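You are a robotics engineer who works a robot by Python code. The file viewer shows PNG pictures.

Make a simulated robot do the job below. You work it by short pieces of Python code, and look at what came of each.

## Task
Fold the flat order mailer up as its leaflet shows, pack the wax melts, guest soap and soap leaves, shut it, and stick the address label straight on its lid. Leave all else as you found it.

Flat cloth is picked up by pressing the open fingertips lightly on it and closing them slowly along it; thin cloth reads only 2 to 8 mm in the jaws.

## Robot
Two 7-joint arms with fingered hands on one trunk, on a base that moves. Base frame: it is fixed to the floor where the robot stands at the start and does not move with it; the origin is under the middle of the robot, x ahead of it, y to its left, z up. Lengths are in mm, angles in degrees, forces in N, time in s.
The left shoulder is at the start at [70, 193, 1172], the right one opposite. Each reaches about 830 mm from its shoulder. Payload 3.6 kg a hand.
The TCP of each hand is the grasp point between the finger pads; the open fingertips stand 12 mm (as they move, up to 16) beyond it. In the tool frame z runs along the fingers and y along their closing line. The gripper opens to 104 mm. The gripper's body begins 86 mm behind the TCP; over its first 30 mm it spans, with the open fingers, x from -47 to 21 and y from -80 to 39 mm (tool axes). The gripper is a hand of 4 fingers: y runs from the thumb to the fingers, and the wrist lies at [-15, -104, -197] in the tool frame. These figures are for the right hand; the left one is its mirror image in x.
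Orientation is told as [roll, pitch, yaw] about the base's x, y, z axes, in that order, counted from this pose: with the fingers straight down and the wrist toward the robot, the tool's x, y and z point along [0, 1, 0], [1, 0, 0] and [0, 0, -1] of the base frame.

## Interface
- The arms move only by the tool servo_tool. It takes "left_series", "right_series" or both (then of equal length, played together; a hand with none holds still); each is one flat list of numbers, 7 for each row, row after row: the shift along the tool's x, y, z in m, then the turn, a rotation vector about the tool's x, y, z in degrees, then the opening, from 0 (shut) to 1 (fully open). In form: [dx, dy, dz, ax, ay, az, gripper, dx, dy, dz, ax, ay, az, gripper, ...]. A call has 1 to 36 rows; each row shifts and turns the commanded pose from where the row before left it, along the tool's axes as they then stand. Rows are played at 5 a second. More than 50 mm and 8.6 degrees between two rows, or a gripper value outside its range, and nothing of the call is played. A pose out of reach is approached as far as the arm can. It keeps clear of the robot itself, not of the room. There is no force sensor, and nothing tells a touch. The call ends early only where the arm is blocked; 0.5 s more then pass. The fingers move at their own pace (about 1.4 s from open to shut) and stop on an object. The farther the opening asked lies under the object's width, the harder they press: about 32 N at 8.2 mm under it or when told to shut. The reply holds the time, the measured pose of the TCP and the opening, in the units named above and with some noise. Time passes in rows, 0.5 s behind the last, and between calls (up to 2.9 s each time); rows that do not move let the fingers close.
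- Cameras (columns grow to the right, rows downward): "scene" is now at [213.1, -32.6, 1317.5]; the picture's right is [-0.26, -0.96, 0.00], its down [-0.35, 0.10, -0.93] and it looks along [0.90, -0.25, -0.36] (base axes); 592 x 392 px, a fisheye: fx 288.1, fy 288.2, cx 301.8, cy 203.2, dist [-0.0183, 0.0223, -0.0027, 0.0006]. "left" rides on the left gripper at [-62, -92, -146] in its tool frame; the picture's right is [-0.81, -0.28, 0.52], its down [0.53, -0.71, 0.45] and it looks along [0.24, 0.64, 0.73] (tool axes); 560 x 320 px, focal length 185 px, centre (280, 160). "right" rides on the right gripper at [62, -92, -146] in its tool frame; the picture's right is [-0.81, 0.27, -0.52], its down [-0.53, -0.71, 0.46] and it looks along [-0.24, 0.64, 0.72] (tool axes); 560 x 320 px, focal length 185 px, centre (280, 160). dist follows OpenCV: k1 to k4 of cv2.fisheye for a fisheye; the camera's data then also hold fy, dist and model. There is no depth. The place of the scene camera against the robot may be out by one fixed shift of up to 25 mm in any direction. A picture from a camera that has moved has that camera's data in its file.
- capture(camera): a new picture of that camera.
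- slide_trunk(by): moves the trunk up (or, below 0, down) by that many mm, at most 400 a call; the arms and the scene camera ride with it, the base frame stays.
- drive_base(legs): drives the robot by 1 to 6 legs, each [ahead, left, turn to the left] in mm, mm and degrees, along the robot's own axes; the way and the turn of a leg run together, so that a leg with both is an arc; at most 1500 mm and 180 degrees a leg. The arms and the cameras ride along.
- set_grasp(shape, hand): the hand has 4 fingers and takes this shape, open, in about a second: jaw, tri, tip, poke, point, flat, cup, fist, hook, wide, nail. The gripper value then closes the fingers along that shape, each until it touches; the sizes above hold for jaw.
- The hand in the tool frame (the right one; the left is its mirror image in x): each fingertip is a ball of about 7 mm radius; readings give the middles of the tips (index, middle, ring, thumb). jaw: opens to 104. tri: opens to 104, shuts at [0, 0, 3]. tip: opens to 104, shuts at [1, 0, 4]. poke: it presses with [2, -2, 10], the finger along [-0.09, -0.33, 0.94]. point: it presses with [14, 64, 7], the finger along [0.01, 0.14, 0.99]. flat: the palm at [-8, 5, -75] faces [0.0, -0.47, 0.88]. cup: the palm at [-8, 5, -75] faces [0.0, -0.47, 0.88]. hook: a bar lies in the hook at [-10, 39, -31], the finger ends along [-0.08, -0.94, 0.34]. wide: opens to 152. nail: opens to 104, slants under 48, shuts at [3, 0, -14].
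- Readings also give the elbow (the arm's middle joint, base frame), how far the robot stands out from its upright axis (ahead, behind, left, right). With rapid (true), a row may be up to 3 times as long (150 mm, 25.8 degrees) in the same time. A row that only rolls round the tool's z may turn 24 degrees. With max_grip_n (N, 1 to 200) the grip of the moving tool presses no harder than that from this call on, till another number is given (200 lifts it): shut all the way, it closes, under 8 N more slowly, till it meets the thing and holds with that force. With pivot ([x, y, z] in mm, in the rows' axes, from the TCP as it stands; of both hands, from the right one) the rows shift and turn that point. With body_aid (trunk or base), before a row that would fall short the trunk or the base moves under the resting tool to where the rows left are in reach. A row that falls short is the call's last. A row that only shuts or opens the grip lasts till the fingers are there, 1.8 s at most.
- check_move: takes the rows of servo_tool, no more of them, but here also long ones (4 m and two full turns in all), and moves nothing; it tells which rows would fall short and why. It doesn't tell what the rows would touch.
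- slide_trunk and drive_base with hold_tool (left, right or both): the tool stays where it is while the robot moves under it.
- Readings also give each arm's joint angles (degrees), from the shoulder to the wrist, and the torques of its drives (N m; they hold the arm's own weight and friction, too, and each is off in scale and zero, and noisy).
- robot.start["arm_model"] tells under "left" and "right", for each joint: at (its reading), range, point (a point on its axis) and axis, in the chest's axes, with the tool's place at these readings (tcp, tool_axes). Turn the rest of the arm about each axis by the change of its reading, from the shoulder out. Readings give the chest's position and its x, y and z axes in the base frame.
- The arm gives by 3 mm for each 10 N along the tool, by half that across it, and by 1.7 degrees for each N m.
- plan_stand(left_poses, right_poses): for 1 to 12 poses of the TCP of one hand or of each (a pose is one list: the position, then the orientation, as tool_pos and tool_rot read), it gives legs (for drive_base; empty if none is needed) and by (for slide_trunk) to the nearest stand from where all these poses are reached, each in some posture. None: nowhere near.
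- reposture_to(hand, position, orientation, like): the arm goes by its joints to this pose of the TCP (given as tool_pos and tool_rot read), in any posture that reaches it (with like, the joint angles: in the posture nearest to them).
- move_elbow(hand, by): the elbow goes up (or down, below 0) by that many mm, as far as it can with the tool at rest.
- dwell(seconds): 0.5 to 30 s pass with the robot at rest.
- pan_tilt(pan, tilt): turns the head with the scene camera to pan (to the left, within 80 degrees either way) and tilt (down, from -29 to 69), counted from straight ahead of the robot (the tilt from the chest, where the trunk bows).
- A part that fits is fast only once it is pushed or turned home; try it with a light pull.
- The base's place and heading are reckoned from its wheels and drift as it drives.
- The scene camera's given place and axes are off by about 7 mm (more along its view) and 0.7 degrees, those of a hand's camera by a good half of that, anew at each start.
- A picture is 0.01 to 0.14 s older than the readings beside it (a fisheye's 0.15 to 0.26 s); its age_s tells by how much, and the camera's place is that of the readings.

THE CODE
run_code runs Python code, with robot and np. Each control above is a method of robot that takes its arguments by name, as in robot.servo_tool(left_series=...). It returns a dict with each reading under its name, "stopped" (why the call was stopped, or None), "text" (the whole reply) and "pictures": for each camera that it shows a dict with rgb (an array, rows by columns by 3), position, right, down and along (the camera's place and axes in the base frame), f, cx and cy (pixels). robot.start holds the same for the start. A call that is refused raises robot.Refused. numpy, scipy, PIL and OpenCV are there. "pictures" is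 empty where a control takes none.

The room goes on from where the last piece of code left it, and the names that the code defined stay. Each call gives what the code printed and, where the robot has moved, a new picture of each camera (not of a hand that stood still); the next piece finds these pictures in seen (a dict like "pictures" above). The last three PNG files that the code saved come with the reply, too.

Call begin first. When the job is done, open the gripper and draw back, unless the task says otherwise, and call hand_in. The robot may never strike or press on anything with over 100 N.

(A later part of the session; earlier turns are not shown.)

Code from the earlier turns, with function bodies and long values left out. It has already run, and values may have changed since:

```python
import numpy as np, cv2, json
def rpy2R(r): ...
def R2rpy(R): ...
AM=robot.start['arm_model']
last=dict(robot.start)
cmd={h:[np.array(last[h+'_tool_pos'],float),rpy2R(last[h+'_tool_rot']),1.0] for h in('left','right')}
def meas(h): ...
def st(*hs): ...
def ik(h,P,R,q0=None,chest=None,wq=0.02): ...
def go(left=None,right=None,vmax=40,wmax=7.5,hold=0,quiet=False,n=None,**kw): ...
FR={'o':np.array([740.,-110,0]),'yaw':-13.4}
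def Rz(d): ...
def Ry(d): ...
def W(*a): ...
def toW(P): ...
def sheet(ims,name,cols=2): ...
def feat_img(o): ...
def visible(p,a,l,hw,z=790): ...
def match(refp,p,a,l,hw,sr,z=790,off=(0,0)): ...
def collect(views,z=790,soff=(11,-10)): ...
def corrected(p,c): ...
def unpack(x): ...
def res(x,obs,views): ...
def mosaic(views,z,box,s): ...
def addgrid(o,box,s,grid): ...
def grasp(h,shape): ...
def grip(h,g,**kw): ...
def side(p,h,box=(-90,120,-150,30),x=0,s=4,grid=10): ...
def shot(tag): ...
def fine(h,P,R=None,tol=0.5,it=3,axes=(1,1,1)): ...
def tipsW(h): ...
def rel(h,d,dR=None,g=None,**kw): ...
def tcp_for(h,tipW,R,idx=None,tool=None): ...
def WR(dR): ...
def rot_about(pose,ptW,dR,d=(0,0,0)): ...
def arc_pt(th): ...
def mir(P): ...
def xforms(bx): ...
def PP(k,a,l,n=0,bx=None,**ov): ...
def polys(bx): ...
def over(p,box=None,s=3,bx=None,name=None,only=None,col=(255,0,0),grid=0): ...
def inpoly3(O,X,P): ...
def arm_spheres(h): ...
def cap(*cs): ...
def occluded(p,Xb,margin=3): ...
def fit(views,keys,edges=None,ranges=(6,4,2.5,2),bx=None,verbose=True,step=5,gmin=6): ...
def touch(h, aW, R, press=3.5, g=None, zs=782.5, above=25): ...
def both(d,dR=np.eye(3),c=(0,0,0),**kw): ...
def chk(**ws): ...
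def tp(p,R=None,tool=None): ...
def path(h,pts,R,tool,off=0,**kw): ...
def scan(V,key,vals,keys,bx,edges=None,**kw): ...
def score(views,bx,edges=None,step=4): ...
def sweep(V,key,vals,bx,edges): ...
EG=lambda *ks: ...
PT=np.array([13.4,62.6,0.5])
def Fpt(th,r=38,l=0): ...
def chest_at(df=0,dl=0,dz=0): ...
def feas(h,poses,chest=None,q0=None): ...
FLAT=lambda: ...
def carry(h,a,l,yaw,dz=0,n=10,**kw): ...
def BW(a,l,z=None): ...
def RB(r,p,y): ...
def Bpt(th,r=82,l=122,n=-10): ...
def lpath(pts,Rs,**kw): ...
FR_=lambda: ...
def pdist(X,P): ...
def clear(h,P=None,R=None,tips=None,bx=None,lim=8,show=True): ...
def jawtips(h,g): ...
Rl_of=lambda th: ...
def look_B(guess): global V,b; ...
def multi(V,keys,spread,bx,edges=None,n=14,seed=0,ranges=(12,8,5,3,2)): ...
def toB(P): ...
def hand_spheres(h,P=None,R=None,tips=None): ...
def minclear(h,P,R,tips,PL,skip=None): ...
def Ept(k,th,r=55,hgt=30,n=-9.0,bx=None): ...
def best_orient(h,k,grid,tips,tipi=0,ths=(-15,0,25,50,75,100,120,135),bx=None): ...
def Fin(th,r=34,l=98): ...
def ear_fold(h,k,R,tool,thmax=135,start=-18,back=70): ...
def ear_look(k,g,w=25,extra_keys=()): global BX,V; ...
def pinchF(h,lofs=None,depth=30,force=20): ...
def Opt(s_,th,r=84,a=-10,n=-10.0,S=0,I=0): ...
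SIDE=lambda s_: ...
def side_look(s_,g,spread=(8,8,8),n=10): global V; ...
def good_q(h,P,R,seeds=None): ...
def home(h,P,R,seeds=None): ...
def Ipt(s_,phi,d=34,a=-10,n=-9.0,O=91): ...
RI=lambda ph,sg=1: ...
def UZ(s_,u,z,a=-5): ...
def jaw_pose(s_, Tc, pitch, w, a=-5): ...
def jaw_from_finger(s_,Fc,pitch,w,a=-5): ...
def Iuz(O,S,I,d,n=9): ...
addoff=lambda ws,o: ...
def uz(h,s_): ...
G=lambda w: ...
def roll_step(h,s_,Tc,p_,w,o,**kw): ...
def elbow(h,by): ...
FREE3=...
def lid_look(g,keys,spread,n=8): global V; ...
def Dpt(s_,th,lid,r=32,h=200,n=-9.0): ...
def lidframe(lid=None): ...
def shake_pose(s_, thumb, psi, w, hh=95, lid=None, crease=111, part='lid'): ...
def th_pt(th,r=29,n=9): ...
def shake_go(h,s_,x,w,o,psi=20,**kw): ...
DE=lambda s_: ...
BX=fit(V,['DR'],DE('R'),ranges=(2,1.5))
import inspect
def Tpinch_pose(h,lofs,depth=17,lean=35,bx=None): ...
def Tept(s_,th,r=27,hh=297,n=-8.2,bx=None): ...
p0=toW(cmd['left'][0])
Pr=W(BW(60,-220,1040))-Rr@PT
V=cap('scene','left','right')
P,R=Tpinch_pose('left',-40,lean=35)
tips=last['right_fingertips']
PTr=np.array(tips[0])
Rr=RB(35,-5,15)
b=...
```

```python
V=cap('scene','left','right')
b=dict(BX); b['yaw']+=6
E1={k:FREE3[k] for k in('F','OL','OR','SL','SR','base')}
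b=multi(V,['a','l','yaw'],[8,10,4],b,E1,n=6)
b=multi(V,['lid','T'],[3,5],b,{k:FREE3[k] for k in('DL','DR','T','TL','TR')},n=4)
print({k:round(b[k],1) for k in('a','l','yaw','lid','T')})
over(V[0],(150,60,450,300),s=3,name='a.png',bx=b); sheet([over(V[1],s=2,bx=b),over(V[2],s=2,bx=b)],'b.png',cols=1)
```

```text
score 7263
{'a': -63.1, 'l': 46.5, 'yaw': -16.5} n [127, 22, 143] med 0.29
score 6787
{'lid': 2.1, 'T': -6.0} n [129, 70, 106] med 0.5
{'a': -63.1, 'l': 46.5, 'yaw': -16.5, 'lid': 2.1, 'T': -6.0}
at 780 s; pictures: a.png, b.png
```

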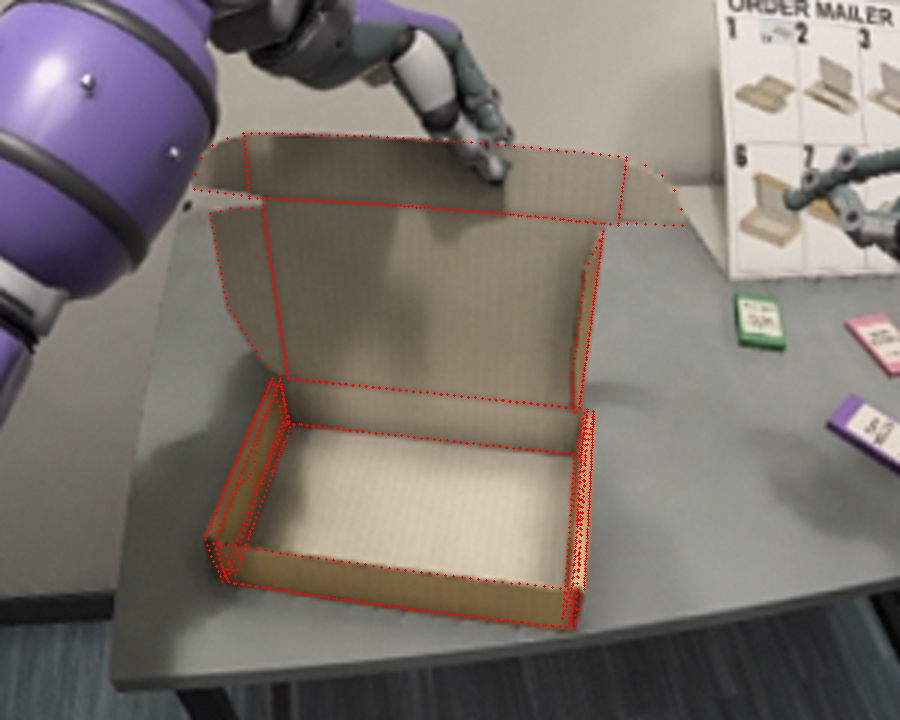

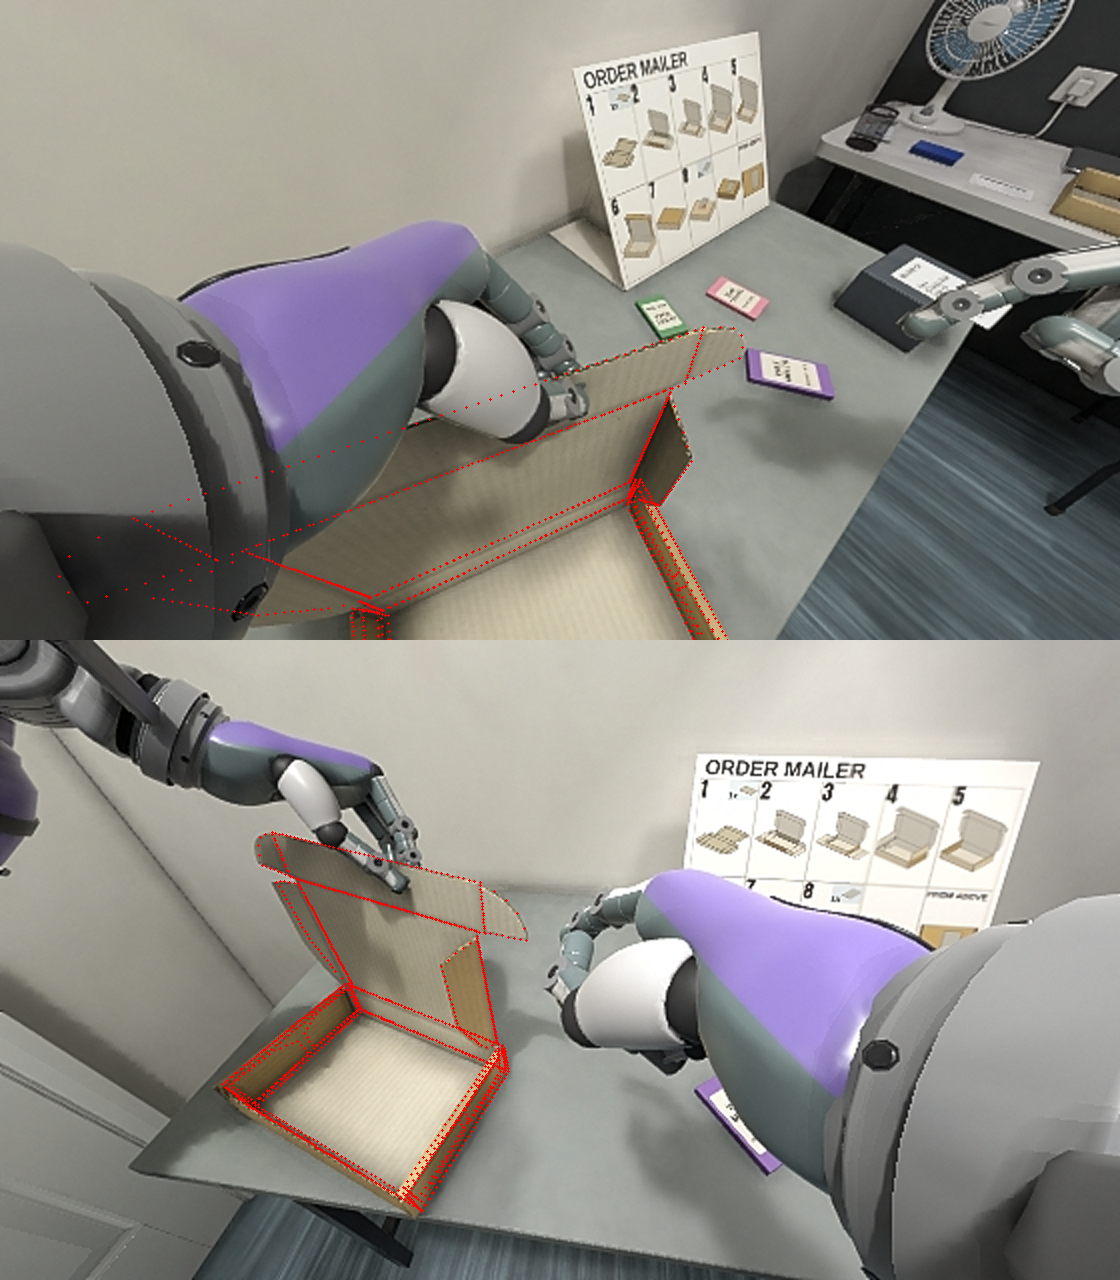

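```python
BX.update(b)
def Tcheck(h):
    R,t=xforms(BX)['T']; print(h,'tips in T frame',np.round((tipsW(h)-t)@R,1).tolist())
Tcheck('left')
Rr=RB(35,-5,12); PTr=np.array(last['right_fingertips'][0])
p0=Tept('R',-28)
path('right',[p0+Rz(BX['yaw'])@np.array([0,-45,55]),p0+Rz(BX['yaw'])@np.array([0,-8,45])],Rr,PTr,vmax=25,hold=1)
path('right',[p0],Rr,PTr,vmax=10,hold=1)
PTr=np.array(last['right_fingertips'][0]); Pp=W(p0)-Rr@PTr
fine('right',Pp,Rr); oR=cmd['right'][0]-Pp; print(oR,PTr); clear('right')
path('right',[Tept('R',th) for th in range(-20,71,10)],Rr,PTr,off=oR,vmax=6,hold=2); st()
def ear_look(keys=('TR',),g={},spread=(15,),n=5,show=True,box=(150,60,450,300)):
    global V
    V=cap('scene','left','right'); b=dict(BX); b.update(g)
    b=fit(V,['a','l','yaw'],E1,bx=b,verbose=False,ranges=(8,5,3,2))
    b=fit(V,['lid','T'],{'T':[1],'DL':range(7),'DR':range(7)},bx=b,verbose=False)
    b=multi(V,list(keys),list(spread),b,{k:range(0,6) for k in keys if k in('TL','TR')}|{k:[3,4] for k in keys if k in('DL','DR')},n=n,ranges=(6,4,2))
    print({k:round(b[k],1) for k in('a','l','yaw','lid','T','TL','TR','DL','DR')})
    if show: over(V[0],box,s=3,name='a.png',bx=b); sheet([over(V[1],s=2,bx=b),over(V[2],s=2,bx=b)],'b.png',cols=1)
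    return b
b=ear_look(g={'TR':62})
```

```text
left tips in T frame [[317.3, -47.9, -3.9], [308.3, -36.0, -5.6], [302.7, -18.8, -5.4], [314.1, -42.6, 6.1]]
[ 0.1 -0.7 -1.8] [13.6 61.7 -0.1]
right {'TR': (5, [18, 31, -27])}
left [ 742.1 -112.  1021.6] [-35.1   1.4 -36. ] err [-1.7 -0.7  3.1] 0.5 w 0.0 q [95, 3, -34, 61, 59, -74, 23]
right [ 615.3 -180.   990.2] [ 34.9  -4.7 -17.4] err [ 0.4 -0.1  1.8] 0.6 w 0.0 q [56, 45, -12, 118, 58, -72, 48]
score 926
{'TR': 56.8} n [17, 15, 13] med 0.62
{'a': -64.0, 'l': 51.1, 'yaw': -19.1, 'lid': 3.0, 'T': -17.1, 'TL': 0, 'TR': 56.8, 'DL': 0, 'DR': 104.5}
at 788 s; pictures: scene, right, a.png, b.png
```

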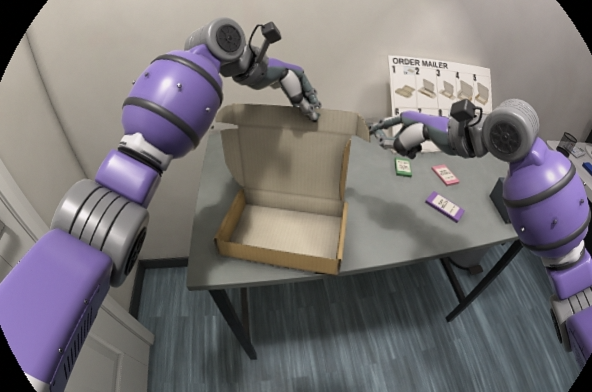

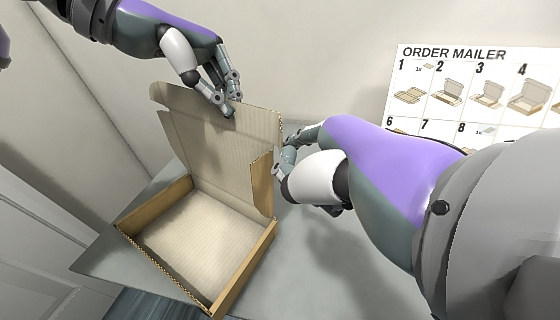

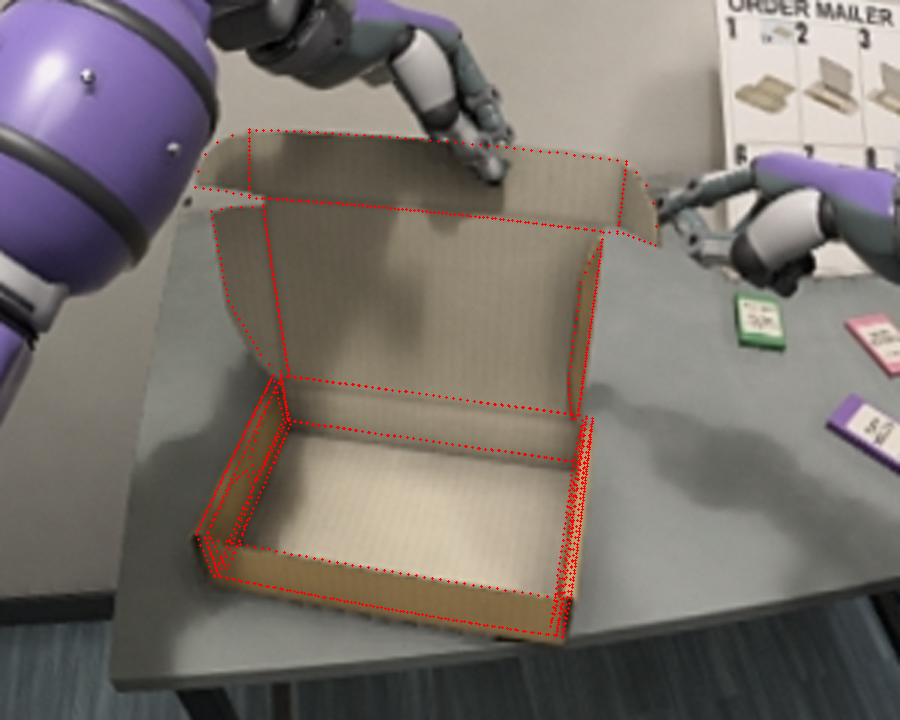

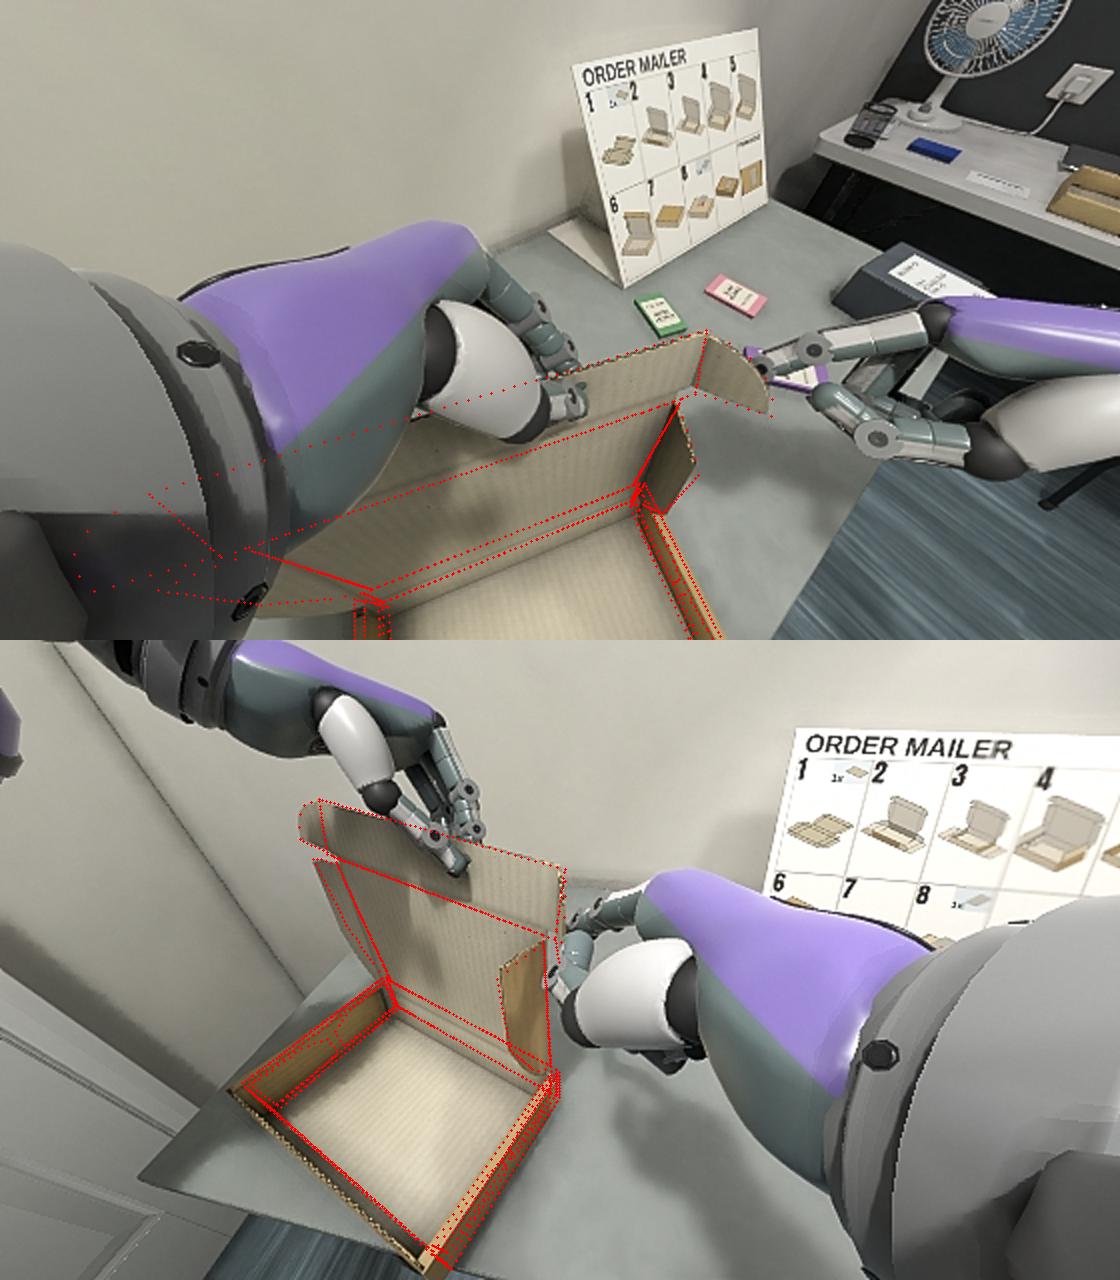

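```python
b=multi(V,['a','l','yaw'],[10,10,3],b,E1,n=10)
EL={'T':[1],'DL':range(7),'DR':range(7),'TL':range(6),'TR':range(6),'lid':[2]}
b=multi(V,['lid','T','TR'],[3,8,6],b,{k:v for k,v in EL.items() if k!='lid'},n=8)
print({k:round(b[k],1) for k in('a','l','yaw','lid','T','TL','TR','DL','DR')})
R,t=xforms(b)['T']; print(np.round((tipsW('left')-t)@R,1).tolist()); print(last['left_fingertips'],last['right_fingertips'])
R,t=xforms(b)['TR']; print(np.round((tipsW('right')-t)@R,1).tolist())
over(V[0],(150,60,450,300),s=3,name='a.png',bx=b); sheet([over(V[1],s=2,bx=b),over(V[2],s=2,bx=b)],'b.png',cols=1)
```

```text
score 5433
{'a': -63.9, 'l': 51.2, 'yaw': -19.2} n [115, 6, 144] med 0.43
score 5807
{'lid': 2.5, 'T': -14.0, 'TR': 56.2} n [121, 56, 94] med 0.72
{'a': -63.9, 'l': 51.2, 'yaw': -19.2, 'lid': 2.5, 'T': -14.0, 'TL': 0, 'TR': 56.2, 'DL': 0, 'DR': 104.5}
[[319.9, -48.7, -3.1], [311.0, -33.1, -4.6], [304.6, -19.2, -4.8], [315.2, -42.7, 6.8]]
[[-6.8, 6.5, 4.4], [11.1, 4.7, 2.9], [26.0, 2.4, 0.1], [-1.2, -4.7, 3.4]] [[14.0, 63.9, -0.5], [-9.2, -7.2, -57.7], [-25.3, -7.8, -63.3], [18.0, 30.9, -27.5]]
[[297.6, -139.9, -8.6], [309.7, -230.8, -29.8], [306.2, -235.7, -45.8], [310.8, -180.5, -5.9]]
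at 788 s; pictures: a.png, b.png
```

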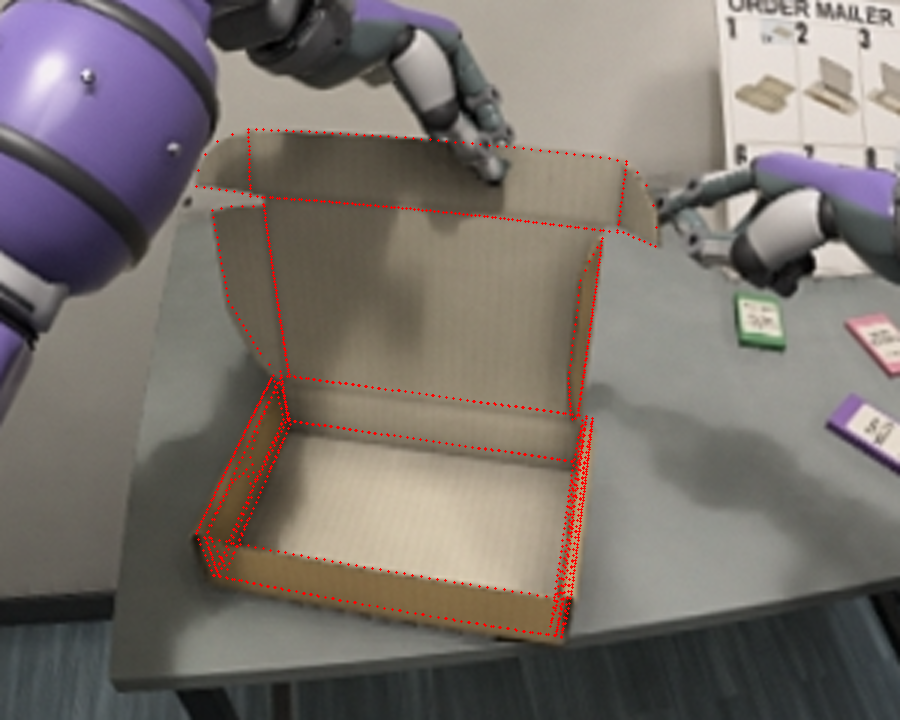

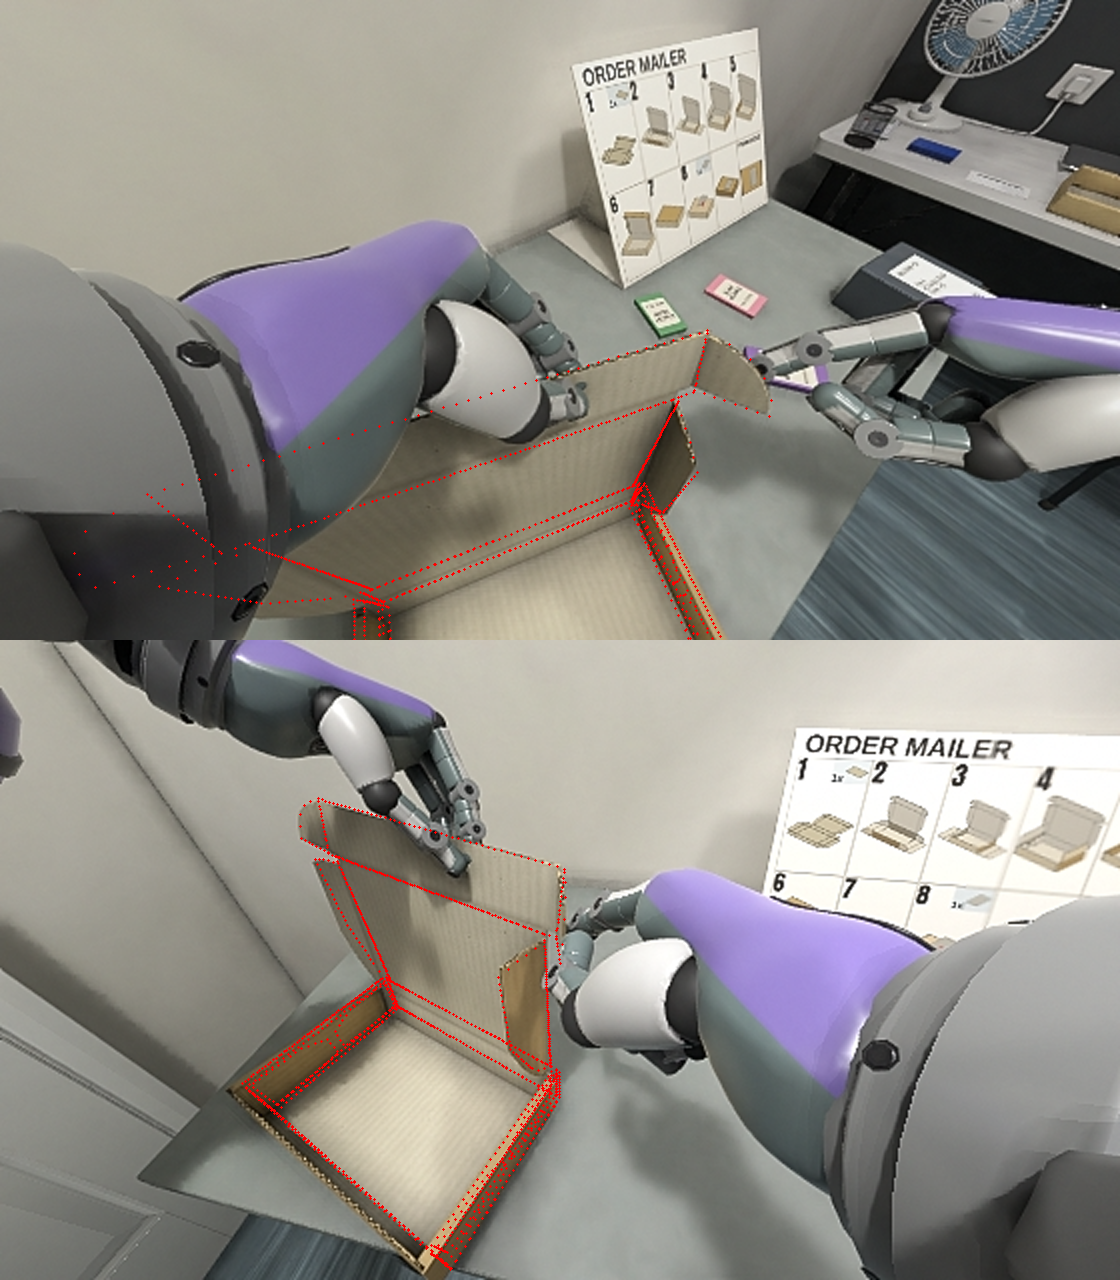

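```python
b0=dict(b); b0['a']-=10; b0['l']+=2; b0['lid']=-1
b=multi(V,['a','l','yaw'],[3,5,2],b0,E1,n=6,ranges=(5,3,2))
EL={'T':[1],'DL':range(7),'DR':range(7),'TL':range(6),'TR':range(6)}
b=multi(V,['lid','T','TR'],[2,8,6],b,EL,n=8,ranges=(6,4,2))
print({k:round(b[k],1) for k in('a','l','yaw','lid','T','TL','TR','DL','DR')})
R,t=xforms(b)['T']; print(np.round((tipsW('left')-t)@R,1).tolist())
R,t=xforms(b)['TR']; print(np.round((tipsW('right')-t)@R,1).tolist())
over(V[0],(150,60,450,300),s=3,name='a.png',bx=b); sheet([over(V[1],s=2,bx=b),over(V[2],s=2,bx=b)],'b.png',cols=1)
```

```text
score 4856
{'a': -71.7, 'l': 52.8, 'yaw': -19.1} n [77, 19, 144] med 0.57
score 6512
{'lid': -0.6, 'T': -10.6, 'TR': 58.3} n [129, 56, 95] med 0.5
{'a': -71.7, 'l': 52.8, 'yaw': -19.1, 'lid': -0.6, 'T': -10.6, 'TL': 0, 'TR': 58.3, 'DL': 0, 'DR': 104.5}
[[320.1, -47.8, -2.6], [311.1, -32.1, -4.0], [304.8, -18.2, -4.2], [315.4, -41.7, 7.4]]
[[297.8, -139.6, -8.1], [310.3, -229.7, -32.6], [306.7, -234.0, -48.7], [311.2, -180.3, -6.9]]
at 788 s; pictures: a.png, b.png
```

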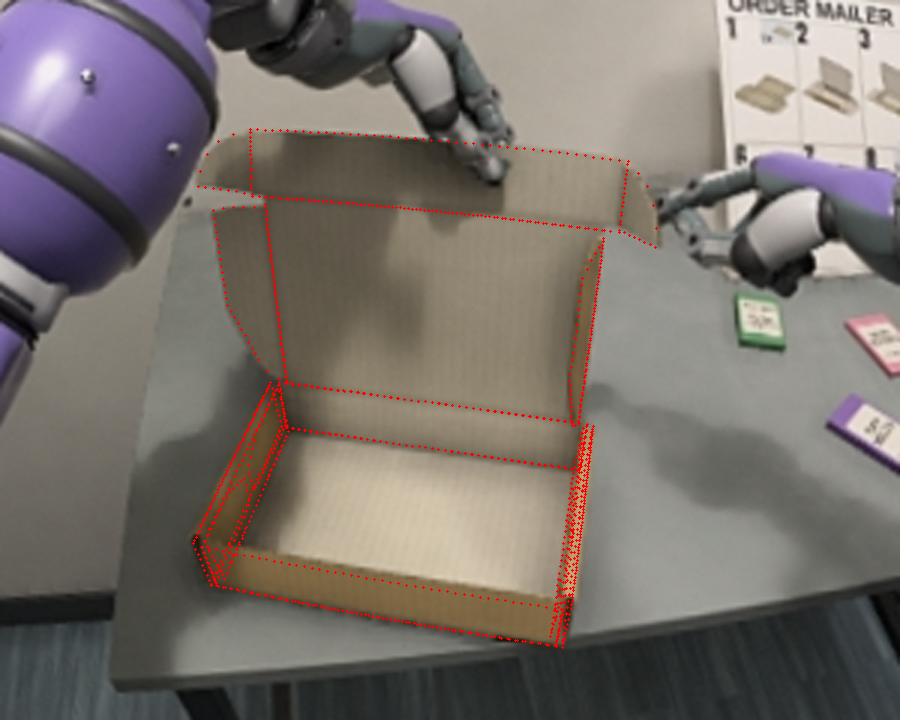

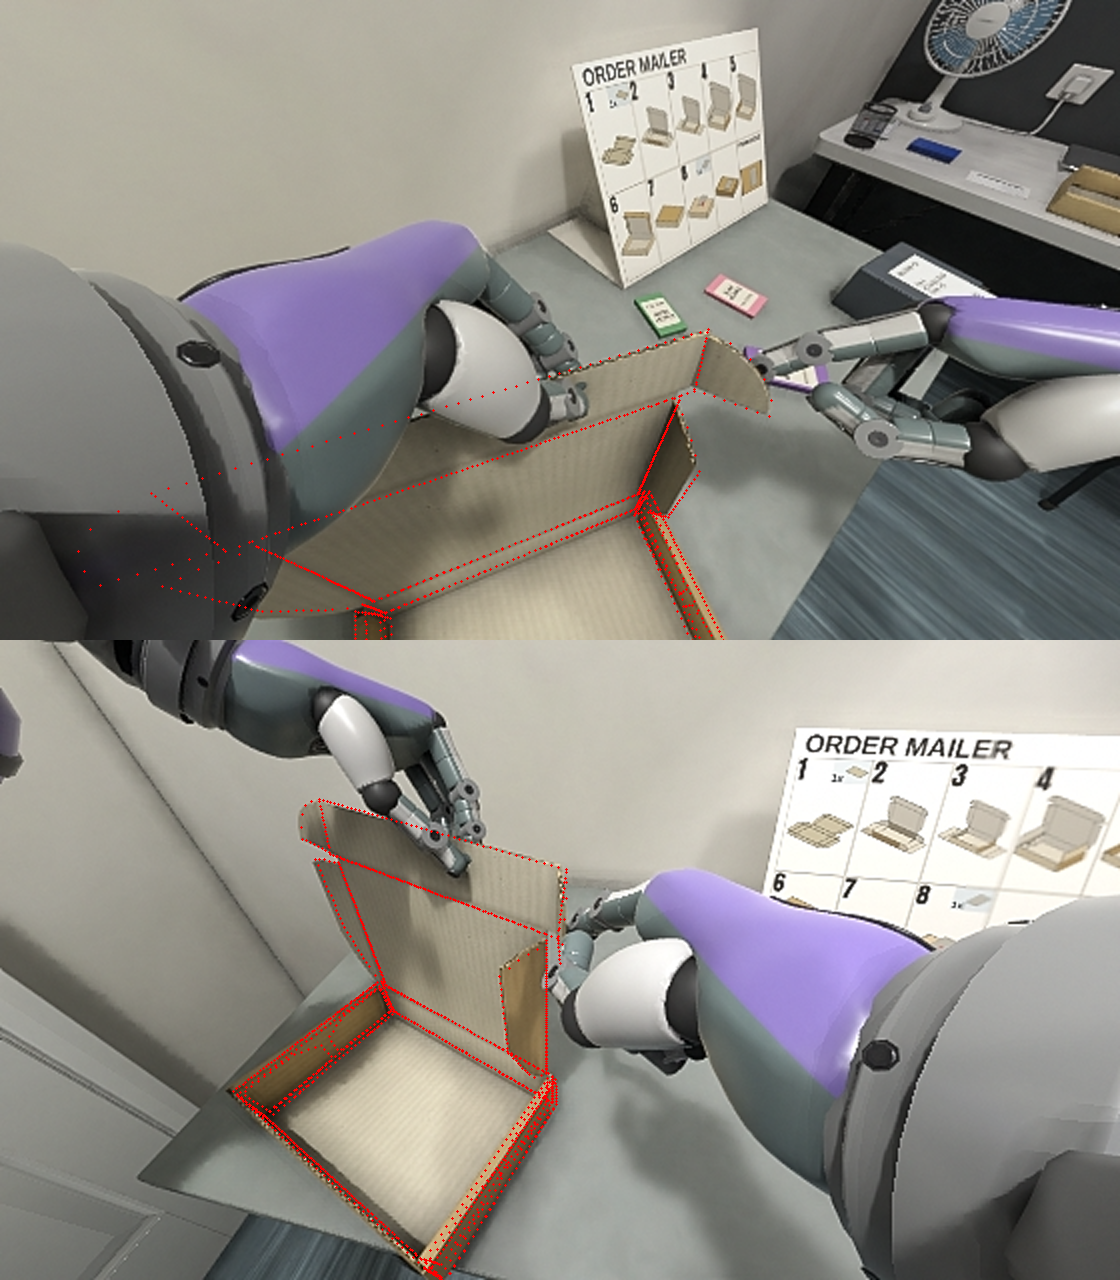

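```python
EA=dict(E1); EA.update(EL)
KA=['a','l','yaw','z','pitch','roll','lid','T']
b0=dict(b); b0['a']+=4; b0['pitch']=2; b0['z']=3
b=multi(V,KA+['TR'],[3,3,1,2,2,1,2,5,4],b0,EA,n=8,ranges=(6,4,2))
BX.update(b)
Rr=cmd['right'][1]
path('right',[Tept('R',th,r=r_) for th,r_ in((60,23),(65,27),(75,28),(85,28),(95,28),(105,28))],Rr,PTr,off=oR,vmax=5,hold=2); st()
def ear_look(keys=('TR',),g={},spread=(10,),n=5,show=True,box=(150,60,450,300),free=True):
    global V
    V=cap('scene','left','right'); b=dict(BX); b.update(g)
    if free: b=multi(V,KA,[4,4,2,1,1,1,2,4],b,{k:v for k,v in EA.items() if k not in keys},n=3,ranges=(8,5,3,2))
    else:
        b.update(z=0,pitch=0,roll=0); b=multi(V,['a','l','yaw','lid','T'],[5,5,2,2,4],b,{k:v for k,v in EA.items() if k not in keys},n=4,ranges=(8,5,3,2))
    b=multi(V,list(keys),list(spread),b,{k:range(0,6) for k in keys if k in('TL','TR')}|{k:[3,4] for k in keys if k in('DL','DR')},n=n,ranges=(6,4,2))
    if show: over(V[0],box,s=3,name='a.png',bx=b); sheet([over(V[1],s=2,bx=b),over(V[2],s=2,bx=b)],'b.png',cols=1)
    return b
b=ear_look(g={'TR':100})
R,t=xforms(b)['TR']; print(np.round((tipsW('right')-t)@R,1).tolist())
```

```text
score 15646
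{'a': -74.3, 'l': 52.9, 'yaw': -18.6, 'z': 5.0, 'pitch': 3.2, 'roll': -0.6, 'lid': 2.2, 'T': -6.7, 'TR': 56.6} n [260, 94, 281] med 0.45
left [ 742.1 -112.2 1021.7] [-35.1   1.3 -35.9] err [-1.7 -0.9  3.2] 0.4 w 0.0 q [95, 3, -34, 61, 59, -74, 24]
right [ 615.2 -156.4  992.4] [ 34.8  -4.7 -17.2] err [1.  1.2 0.2] 0.5 w 0.0 q [57, 43, -14, 120, 55, -74, 52]
score 14259
{'a': -72.1, 'l': 50.0, 'yaw': -17.0, 'z': 4.8, 'pitch': 2.3, 'roll': -0.4, 'lid': 2.6, 'T': -7.0} n [236, 79, 264] med 0.48
score 275
{'TR': 96.2} n [7, 4, 6] med 0.84
[[295.8, -147.5, -0.7], [312.2, -205.3, -74.1], [308.1, -199.5, -89.6], [311.5, -180.5, -24.2]]
at 791 s; pictures: scene, right, a.png, b.png
```

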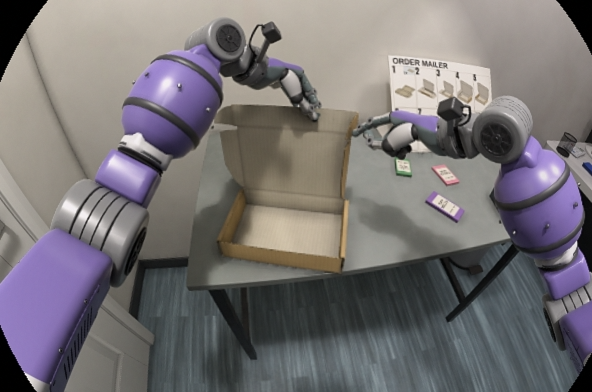

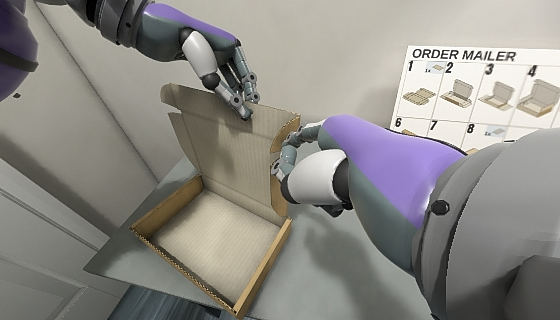

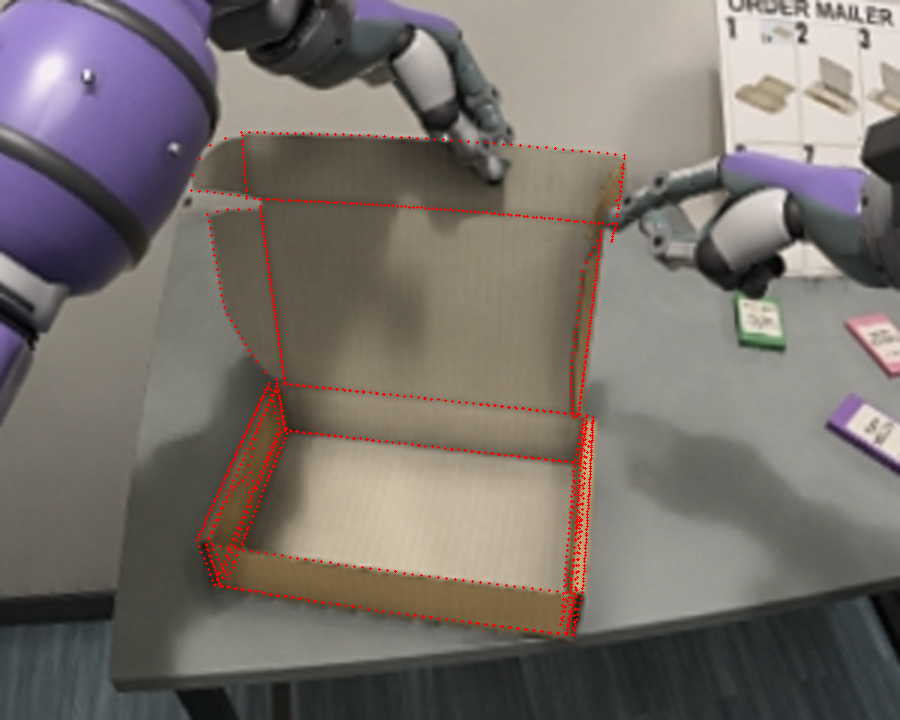

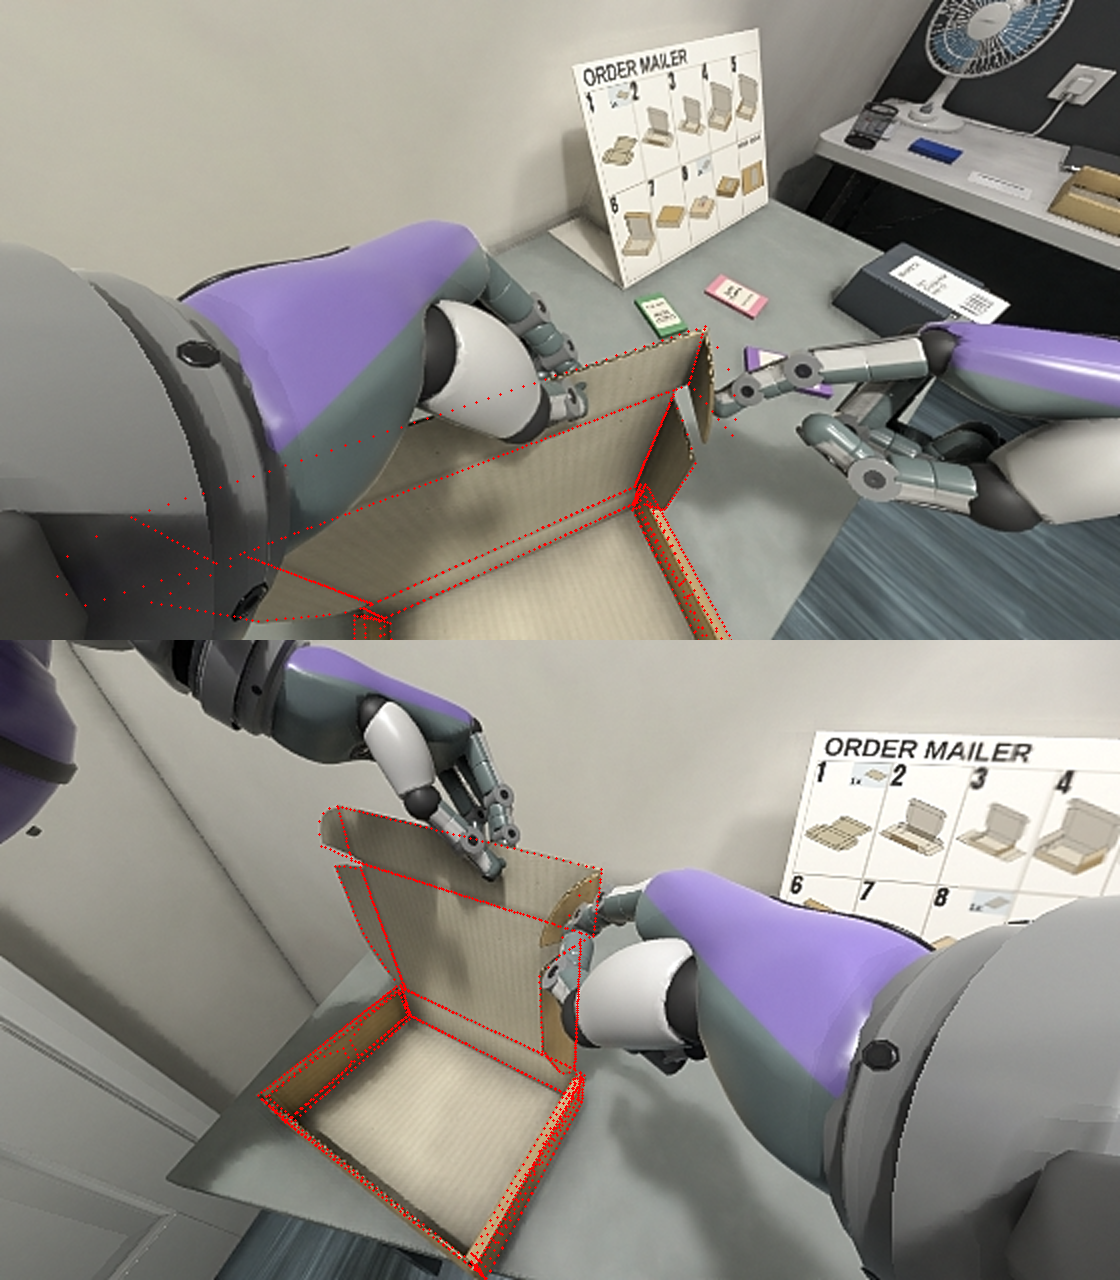

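```python
def ear_th(s_,h,b,n0=8.0):
    sg=1 if s_=='L' else -1
    R,t=xforms(b)['T']; p=(tipsW(h)[0]-t)@R; x=sg*p[1]-120; y=p[2]
    r=np.hypot(x,y); return np.degrees(np.arctan2(y,x)+np.arcsin(n0/r)), np.sqrt(r*r-n0*n0), p[0]
print(ear_th('R','right',b))
b['TR']=ear_th('R','right',b)[0]
b=fit(V,['TR'],{'TR':range(6)},bx=b,ranges=(3,2)); BX.update(b)
PTr=np.array(last['right_fingertips'][0]); Pm,Rm=meas('right'); oR=cmd['right'][0]-(W(tipsW('right')[0])-Rr@PTr)
path('right',[Tept('R',th,r=28) for th in (116,121,126)],Rr,PTr,off=oR,vmax=3,hold=2)
V=cap('scene','left','right'); b=fit(V,KA,{k:v for k,v in EA.items() if k!='TR'},bx=BX); print(ear_th('R','right',b)); b['TR']=ear_th('R','right',b)[0]
b=fit(V,['TR'],{'TR':range(6)},bx=b,ranges=(3,2)); BX.update(b)
im1=over(V[1],(280,120,420,260),s=4,bx=b)
path('right',[Tept('R',th,r=28) for th in (115,100,85,70,55)],Rr,PTr,off=oR,vmax=6,hold=3)
V=cap('scene','left','right'); b=fit(V,KA,{k:v for k,v in EA.items() if k!='TR'},bx=BX); 
print(sweep(V,'TR',np.arange(70,100,2.),b,{'TR':range(6)}))
b['TR']=84; b=fit(V,['TR'],{'TR':range(6)},bx=b,ranges=(5,3,2)); BX.update(b)
sheet([im1,over(V[1],(280,120,420,260),s=4,bx=b),over(V[2],(200,80,340,220),s=4,bx=b),over(V[0],(310,90,380,160),s=8,bx=b)],'a.png')
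```

```text
(np.float64(111.61549435573313), np.float64(26.272055038396847), np.float64(295.83833842206013))
{'TR': 115.7} n [13, 12, 10] med 0.78
{'a': -72.9, 'l': 48.1, 'yaw': -16.6, 'z': 3.9, 'pitch': 2.0, 'roll': -0.3, 'lid': 1.9, 'T': -6.1} n [243, 75, 241] med 0.42
(np.float64(122.69045794304724), np.float64(32.96516869514161), np.float64(297.726971217733))
{'TR': 128.6} n [12, 18, 10] med 0.67
{'a': -72.7, 'l': 46.6, 'yaw': -15.9, 'z': 2.9, 'pitch': 1.8, 'roll': -0.7, 'lid': 2.1, 'T': -6.5} n [239, 75, 273] med 0.47
TR 88.0 1608 2nd 677
88.0
{'TR': 87.4} n [18, 17, 17] med 0.53
at 795 s; pictures: scene, right, a.png
```

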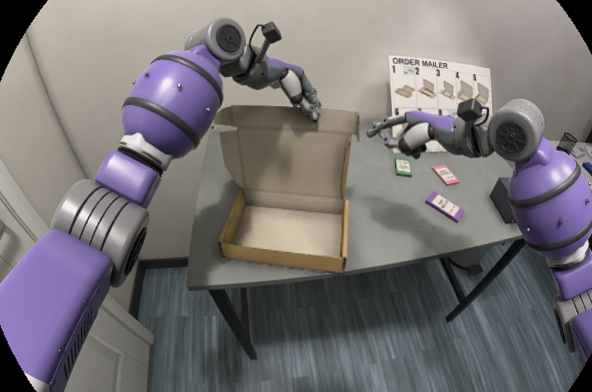

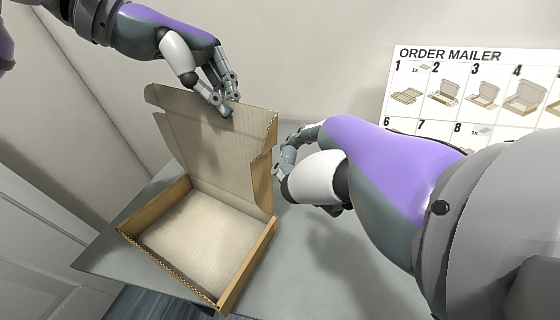

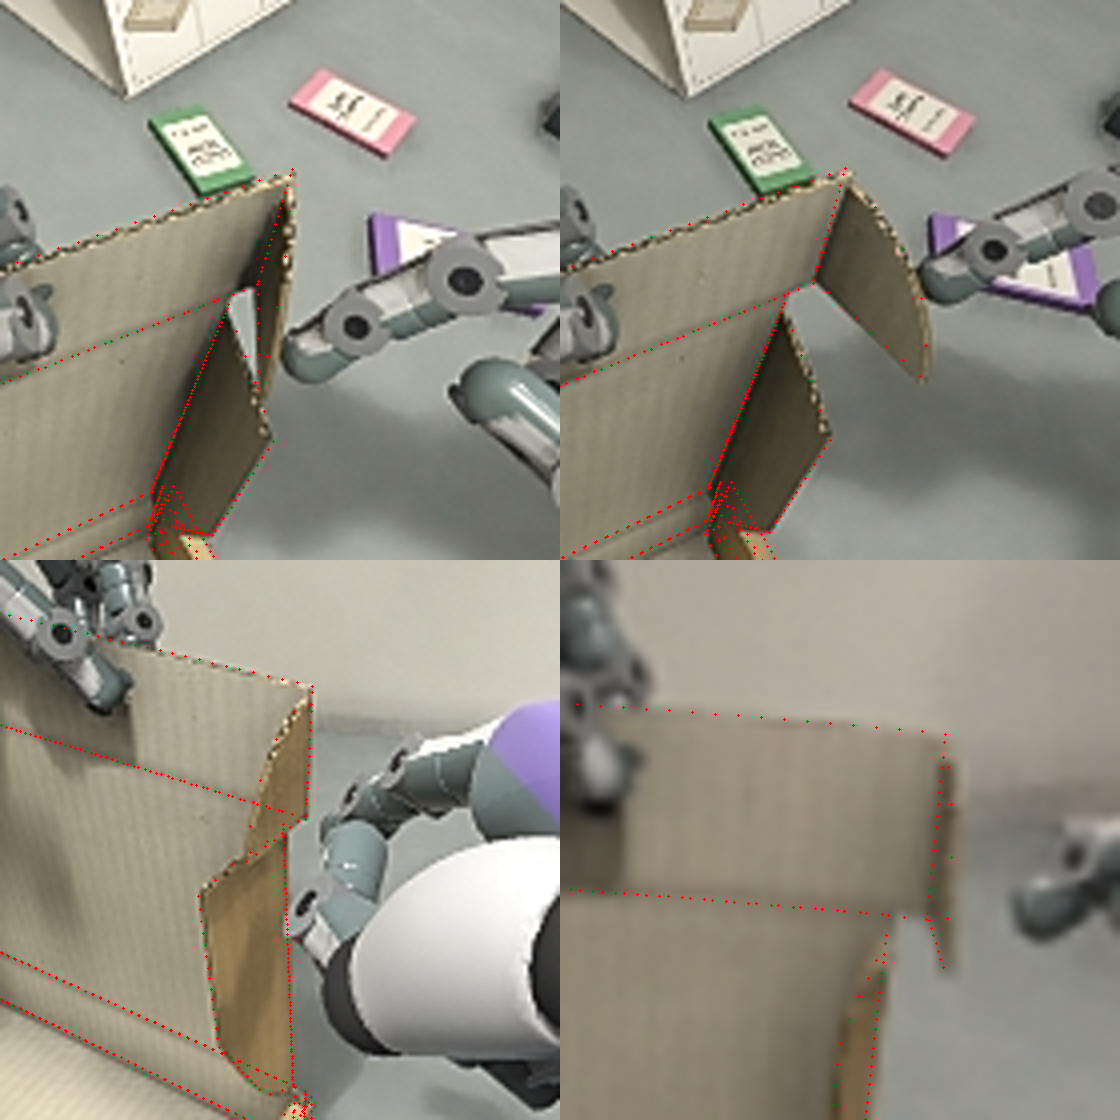

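```python
tips=last['right_fingertips']; PTr=np.array(tips[0])
def Din(s_,th,r=26,hh=250,n=8.5):
    sg=1 if s_=='L' else -1
    return PP('D'+s_,hh,sg*(111+r),n,**{'D'+s_:th})
for rpy in ((0,-60,0),(0,-45,0),(0,-60,-8),(20,-50,-10),(30,-60,-25),(0,-70,0)):
    R=RB(*rpy); out=[]
    for th,r,n in ((104,60,13),(104,28,13),(104,28,8.5),(90,28,8.5),(78,28,8.5)):
        b=dict(BX); b['DR']=th; Pp=W(Din('R',th,r=r,n=n))-R@PTr
        sp=hand_spheres('right',Pp,R,tips); sl=hand_spheres('left')
        d=(np.linalg.norm(sp[:,None,:3]-sl[None,:,:3],axis=2)-sp[:,None,3]-sl[None,:,3]).min()
        out.append((th,clear('right',Pp,R,tips,bx=b,show=False,lim=4),round(d)))
    print(rpy,out,feas('right',[(Pp,R)]))
```

```text
(0, -60, 0) [(104, {}, 79), (104, {'DR': (-2, [12, 65, -18])}, 67), (104, {'DR': (-6, [12, 65, -18])}, 70), (90, {'DR': (-2, [12, 65, -18])}, 76), (78, {'DR': (1, [14, 63, 0])}, 80)] [(0.0, [47, 32, -54, 112, -62, -71, 87])]
(0, -45, 0) [(104, {}, 77), (104, {'DR': (-2, [11, 64, -26])}, 63), (104, {'DR': (-6, [12, 65, -18])}, 67), (90, {'DR': (-3, [12, 65, -18])}, 72), (78, {'DR': (-1, [12, 65, -18])}, 77)] [(0.0, [44, 28, -44, 122, -41, -74, 66])]
(0, -60, -8) [(104, {}, 79), (104, {'DR': (0, [12, 65, -18])}, 66), (104, {'DR': (-4, [12, 65, -18])}, 69), (90, {'DR': (0, [12, 64, -12])}, 75), (78, {'DR': (0, [14, 63, 0])}, 79)] [(0.0, [52, 27, -60, 108, -63, -83, 85])]
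(20, -50, -10) [(104, {}, 79), (104, {'DR': (-6, [12, 65, -18])}, 68), (104, {'DR': (-9, [12, 65, -18])}, 71), (90, {'DR': (-7, [12, 65, -18])}, 77), (78, {'DR': (-4, [12, 65, -18])}, 81)] [(0.0, [35, 26, -36, 119, -50, -56, 82])]
(30, -60, -25) [(104, {}, 79), (104, {'DR': (-5, [12, 65, -18])}, 70), (104, {'DR': (-7, [12, 65, -18])}, 72), (90, {'DR': (-4, [12, 65, -18])}, 77), (78, {'DR': (-1, [12, 64, -12])}, 82)] [(0.0, [49, 31, -58, 107, -67, -74, 106])]
(0, -70, 0) [(104, {}, 79), (104, {'DR': (-1, [12, 65, -18])}, 69), (104, {'DR': (-5, [12, 65, -18])}, 72), (90, {'DR': (-2, [12, 64, -12])}, 77), (78, {'DR': (0, [14, 63, 0])}, 82)] [(0.0, [53, 33, -65, 102, -73, -77, 101])]
at 795 s; pictures: none, as the robot has not moved
```

```python
Rd=RB(0,-50,-4)
R0=cmd['right'][1]
pa=Din('R',104,r=68,n=16)
go(right=[(W(BW(-10,-175,1000))-R0@PTr,R0,None),(W(BW(-25,-125,975))-Rd@PTr,Rd,None),(W(pa)-Rd@PTr,Rd,None)],vmax=20,hold=1)
PTr=np.array(last['right_fingertips'][0]); Pp=W(pa)-Rd@PTr
fine('right',Pp,Rd); oR=cmd['right'][0]-Pp; print(oR); clear('right')
path('right',[Din('R',104,r=28,n=16)],Rd,PTr,off=oR,vmax=8,hold=1)
path('right',[Din('R',th,r=28,n=9) for th in (100,92,86,80)],Rd,PTr,off=oR,vmax=4,hold=2)
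V=cap('scene','left','right'); b=dict(BX); b['DR']=82
b=fit(V,KA,{k:v for k,v in EA.items() if k!='DR'},bx=b); b['DR']=sweep(V,'DR',np.arange(70,104,2.),b,DE('R')); b=fit(V,['DR'],DE('R'),bx=b,ranges=(3,2)); BX.update(b)
im1=over(V[1],(280,140,420,280),s=4,bx=b)
path('right',[Din('R',104,r=28,n=16),Din('R',104,r=70,n=16)],Rd,PTr,off=oR,vmax=6,hold=3)
V=cap('scene','left','right')
b=fit(V,KA,{k:v for k,v in EA.items() if k!='DR'},bx=b); b['DR']=sweep(V,'DR',np.arange(80,108,2.),b,DE('R')); b=fit(V,['DR'],DE('R'),bx=b,ranges=(3,2)); BX.update(b)
sheet([im1,over(V[1],(280,140,420,280),s=4,bx=b),over(V[2],(200,40,340,180),s=4,bx=b),over(V[0],(310,110,380,180),s=8,bx=b)],'a.png')
```

```text
NOTE: right hand out of reach, approached as far as the arm can: row 8 (row 8: joint 4 at its end (1 is at the shoulder); short by 8.0 mm and 7.0 degrees)
left [ 742.1 -112.3 1021.7] [-35.1   1.3 -35.9] err [-1.7 -1.   3.2] 38.1 w 0.0 q [95, 3, -34, 61, 59, -74, 24]
right [ 532.1 -161.1  973.7] [ 26.8 -14.5 -22.7] err [0. 0. 0.] 0.0 w 95.9 q [33, 48, -3, 144, 36, -73, 59]
Traceback (most recent call last):
  File "code115", line 4, in <module>
    go(right=[(W(BW(-10,-175,1000))-R0@PTr,R0,None),(W(BW(-25,-125,975))-Rd@PTr,Rd,None),(W(pa)-Rd@PTr,Rd,None)],vmax=20,hold=1)
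    ~~^^^^^^^^^^^^^^^^^^^^^^^^^^^^^^^^^^^^^^^^^^^^^^^^^^^^^^^^^^^^^^^^^^^^^^^^^^^^^^^^^^^^^^^^^^^^^^^^^^^^^^^^^^^^^^^^^^^^^^^^^^
  File "code10", line 28, in go
    st(); raise RuntimeError('move ended early')
          ^^^^^^^^^^^^^^^^^^^^^^^^^^^^^^^^^^^^^^
RuntimeError: move ended early
at 797 s; pictures: scene, right
```

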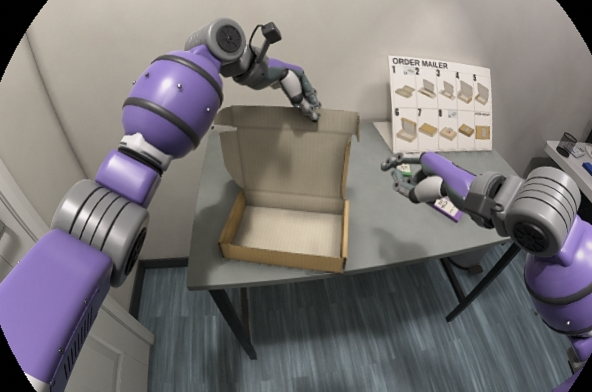

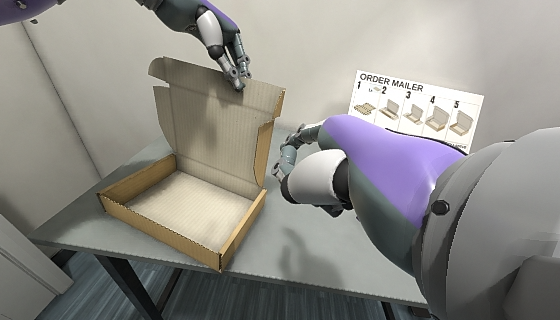

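```python
print(cmd['left']); print(R2rpy(cmd['left'][1]), last['left_tool_rot']); st()
```

```text
[array([ 743.8, -111.3, 1018.5]), array([[ 0.5,  0.8, -0.3],
       [ 0.7, -0.6, -0.5],
       [-0.6, -0. , -0.8]]), 0.0]
[-68.7  18.9 -34.3] [-35.1, 1.3, -35.9]
left [ 742.1 -112.3 1021.7] [-35.1   1.3 -35.9] err [-1.7 -1.   3.2] 38.1 w 0.0 q [95, 3, -34, 61, 59, -74, 24]
right [ 532.1 -161.1  973.7] [ 26.8 -14.5 -22.7] err [0. 0. 0.] 0.0 w 95.9 q [33, 48, -3, 144, 36, -73, 59]
at 797 s; pictures: none, as the robot has not moved
```

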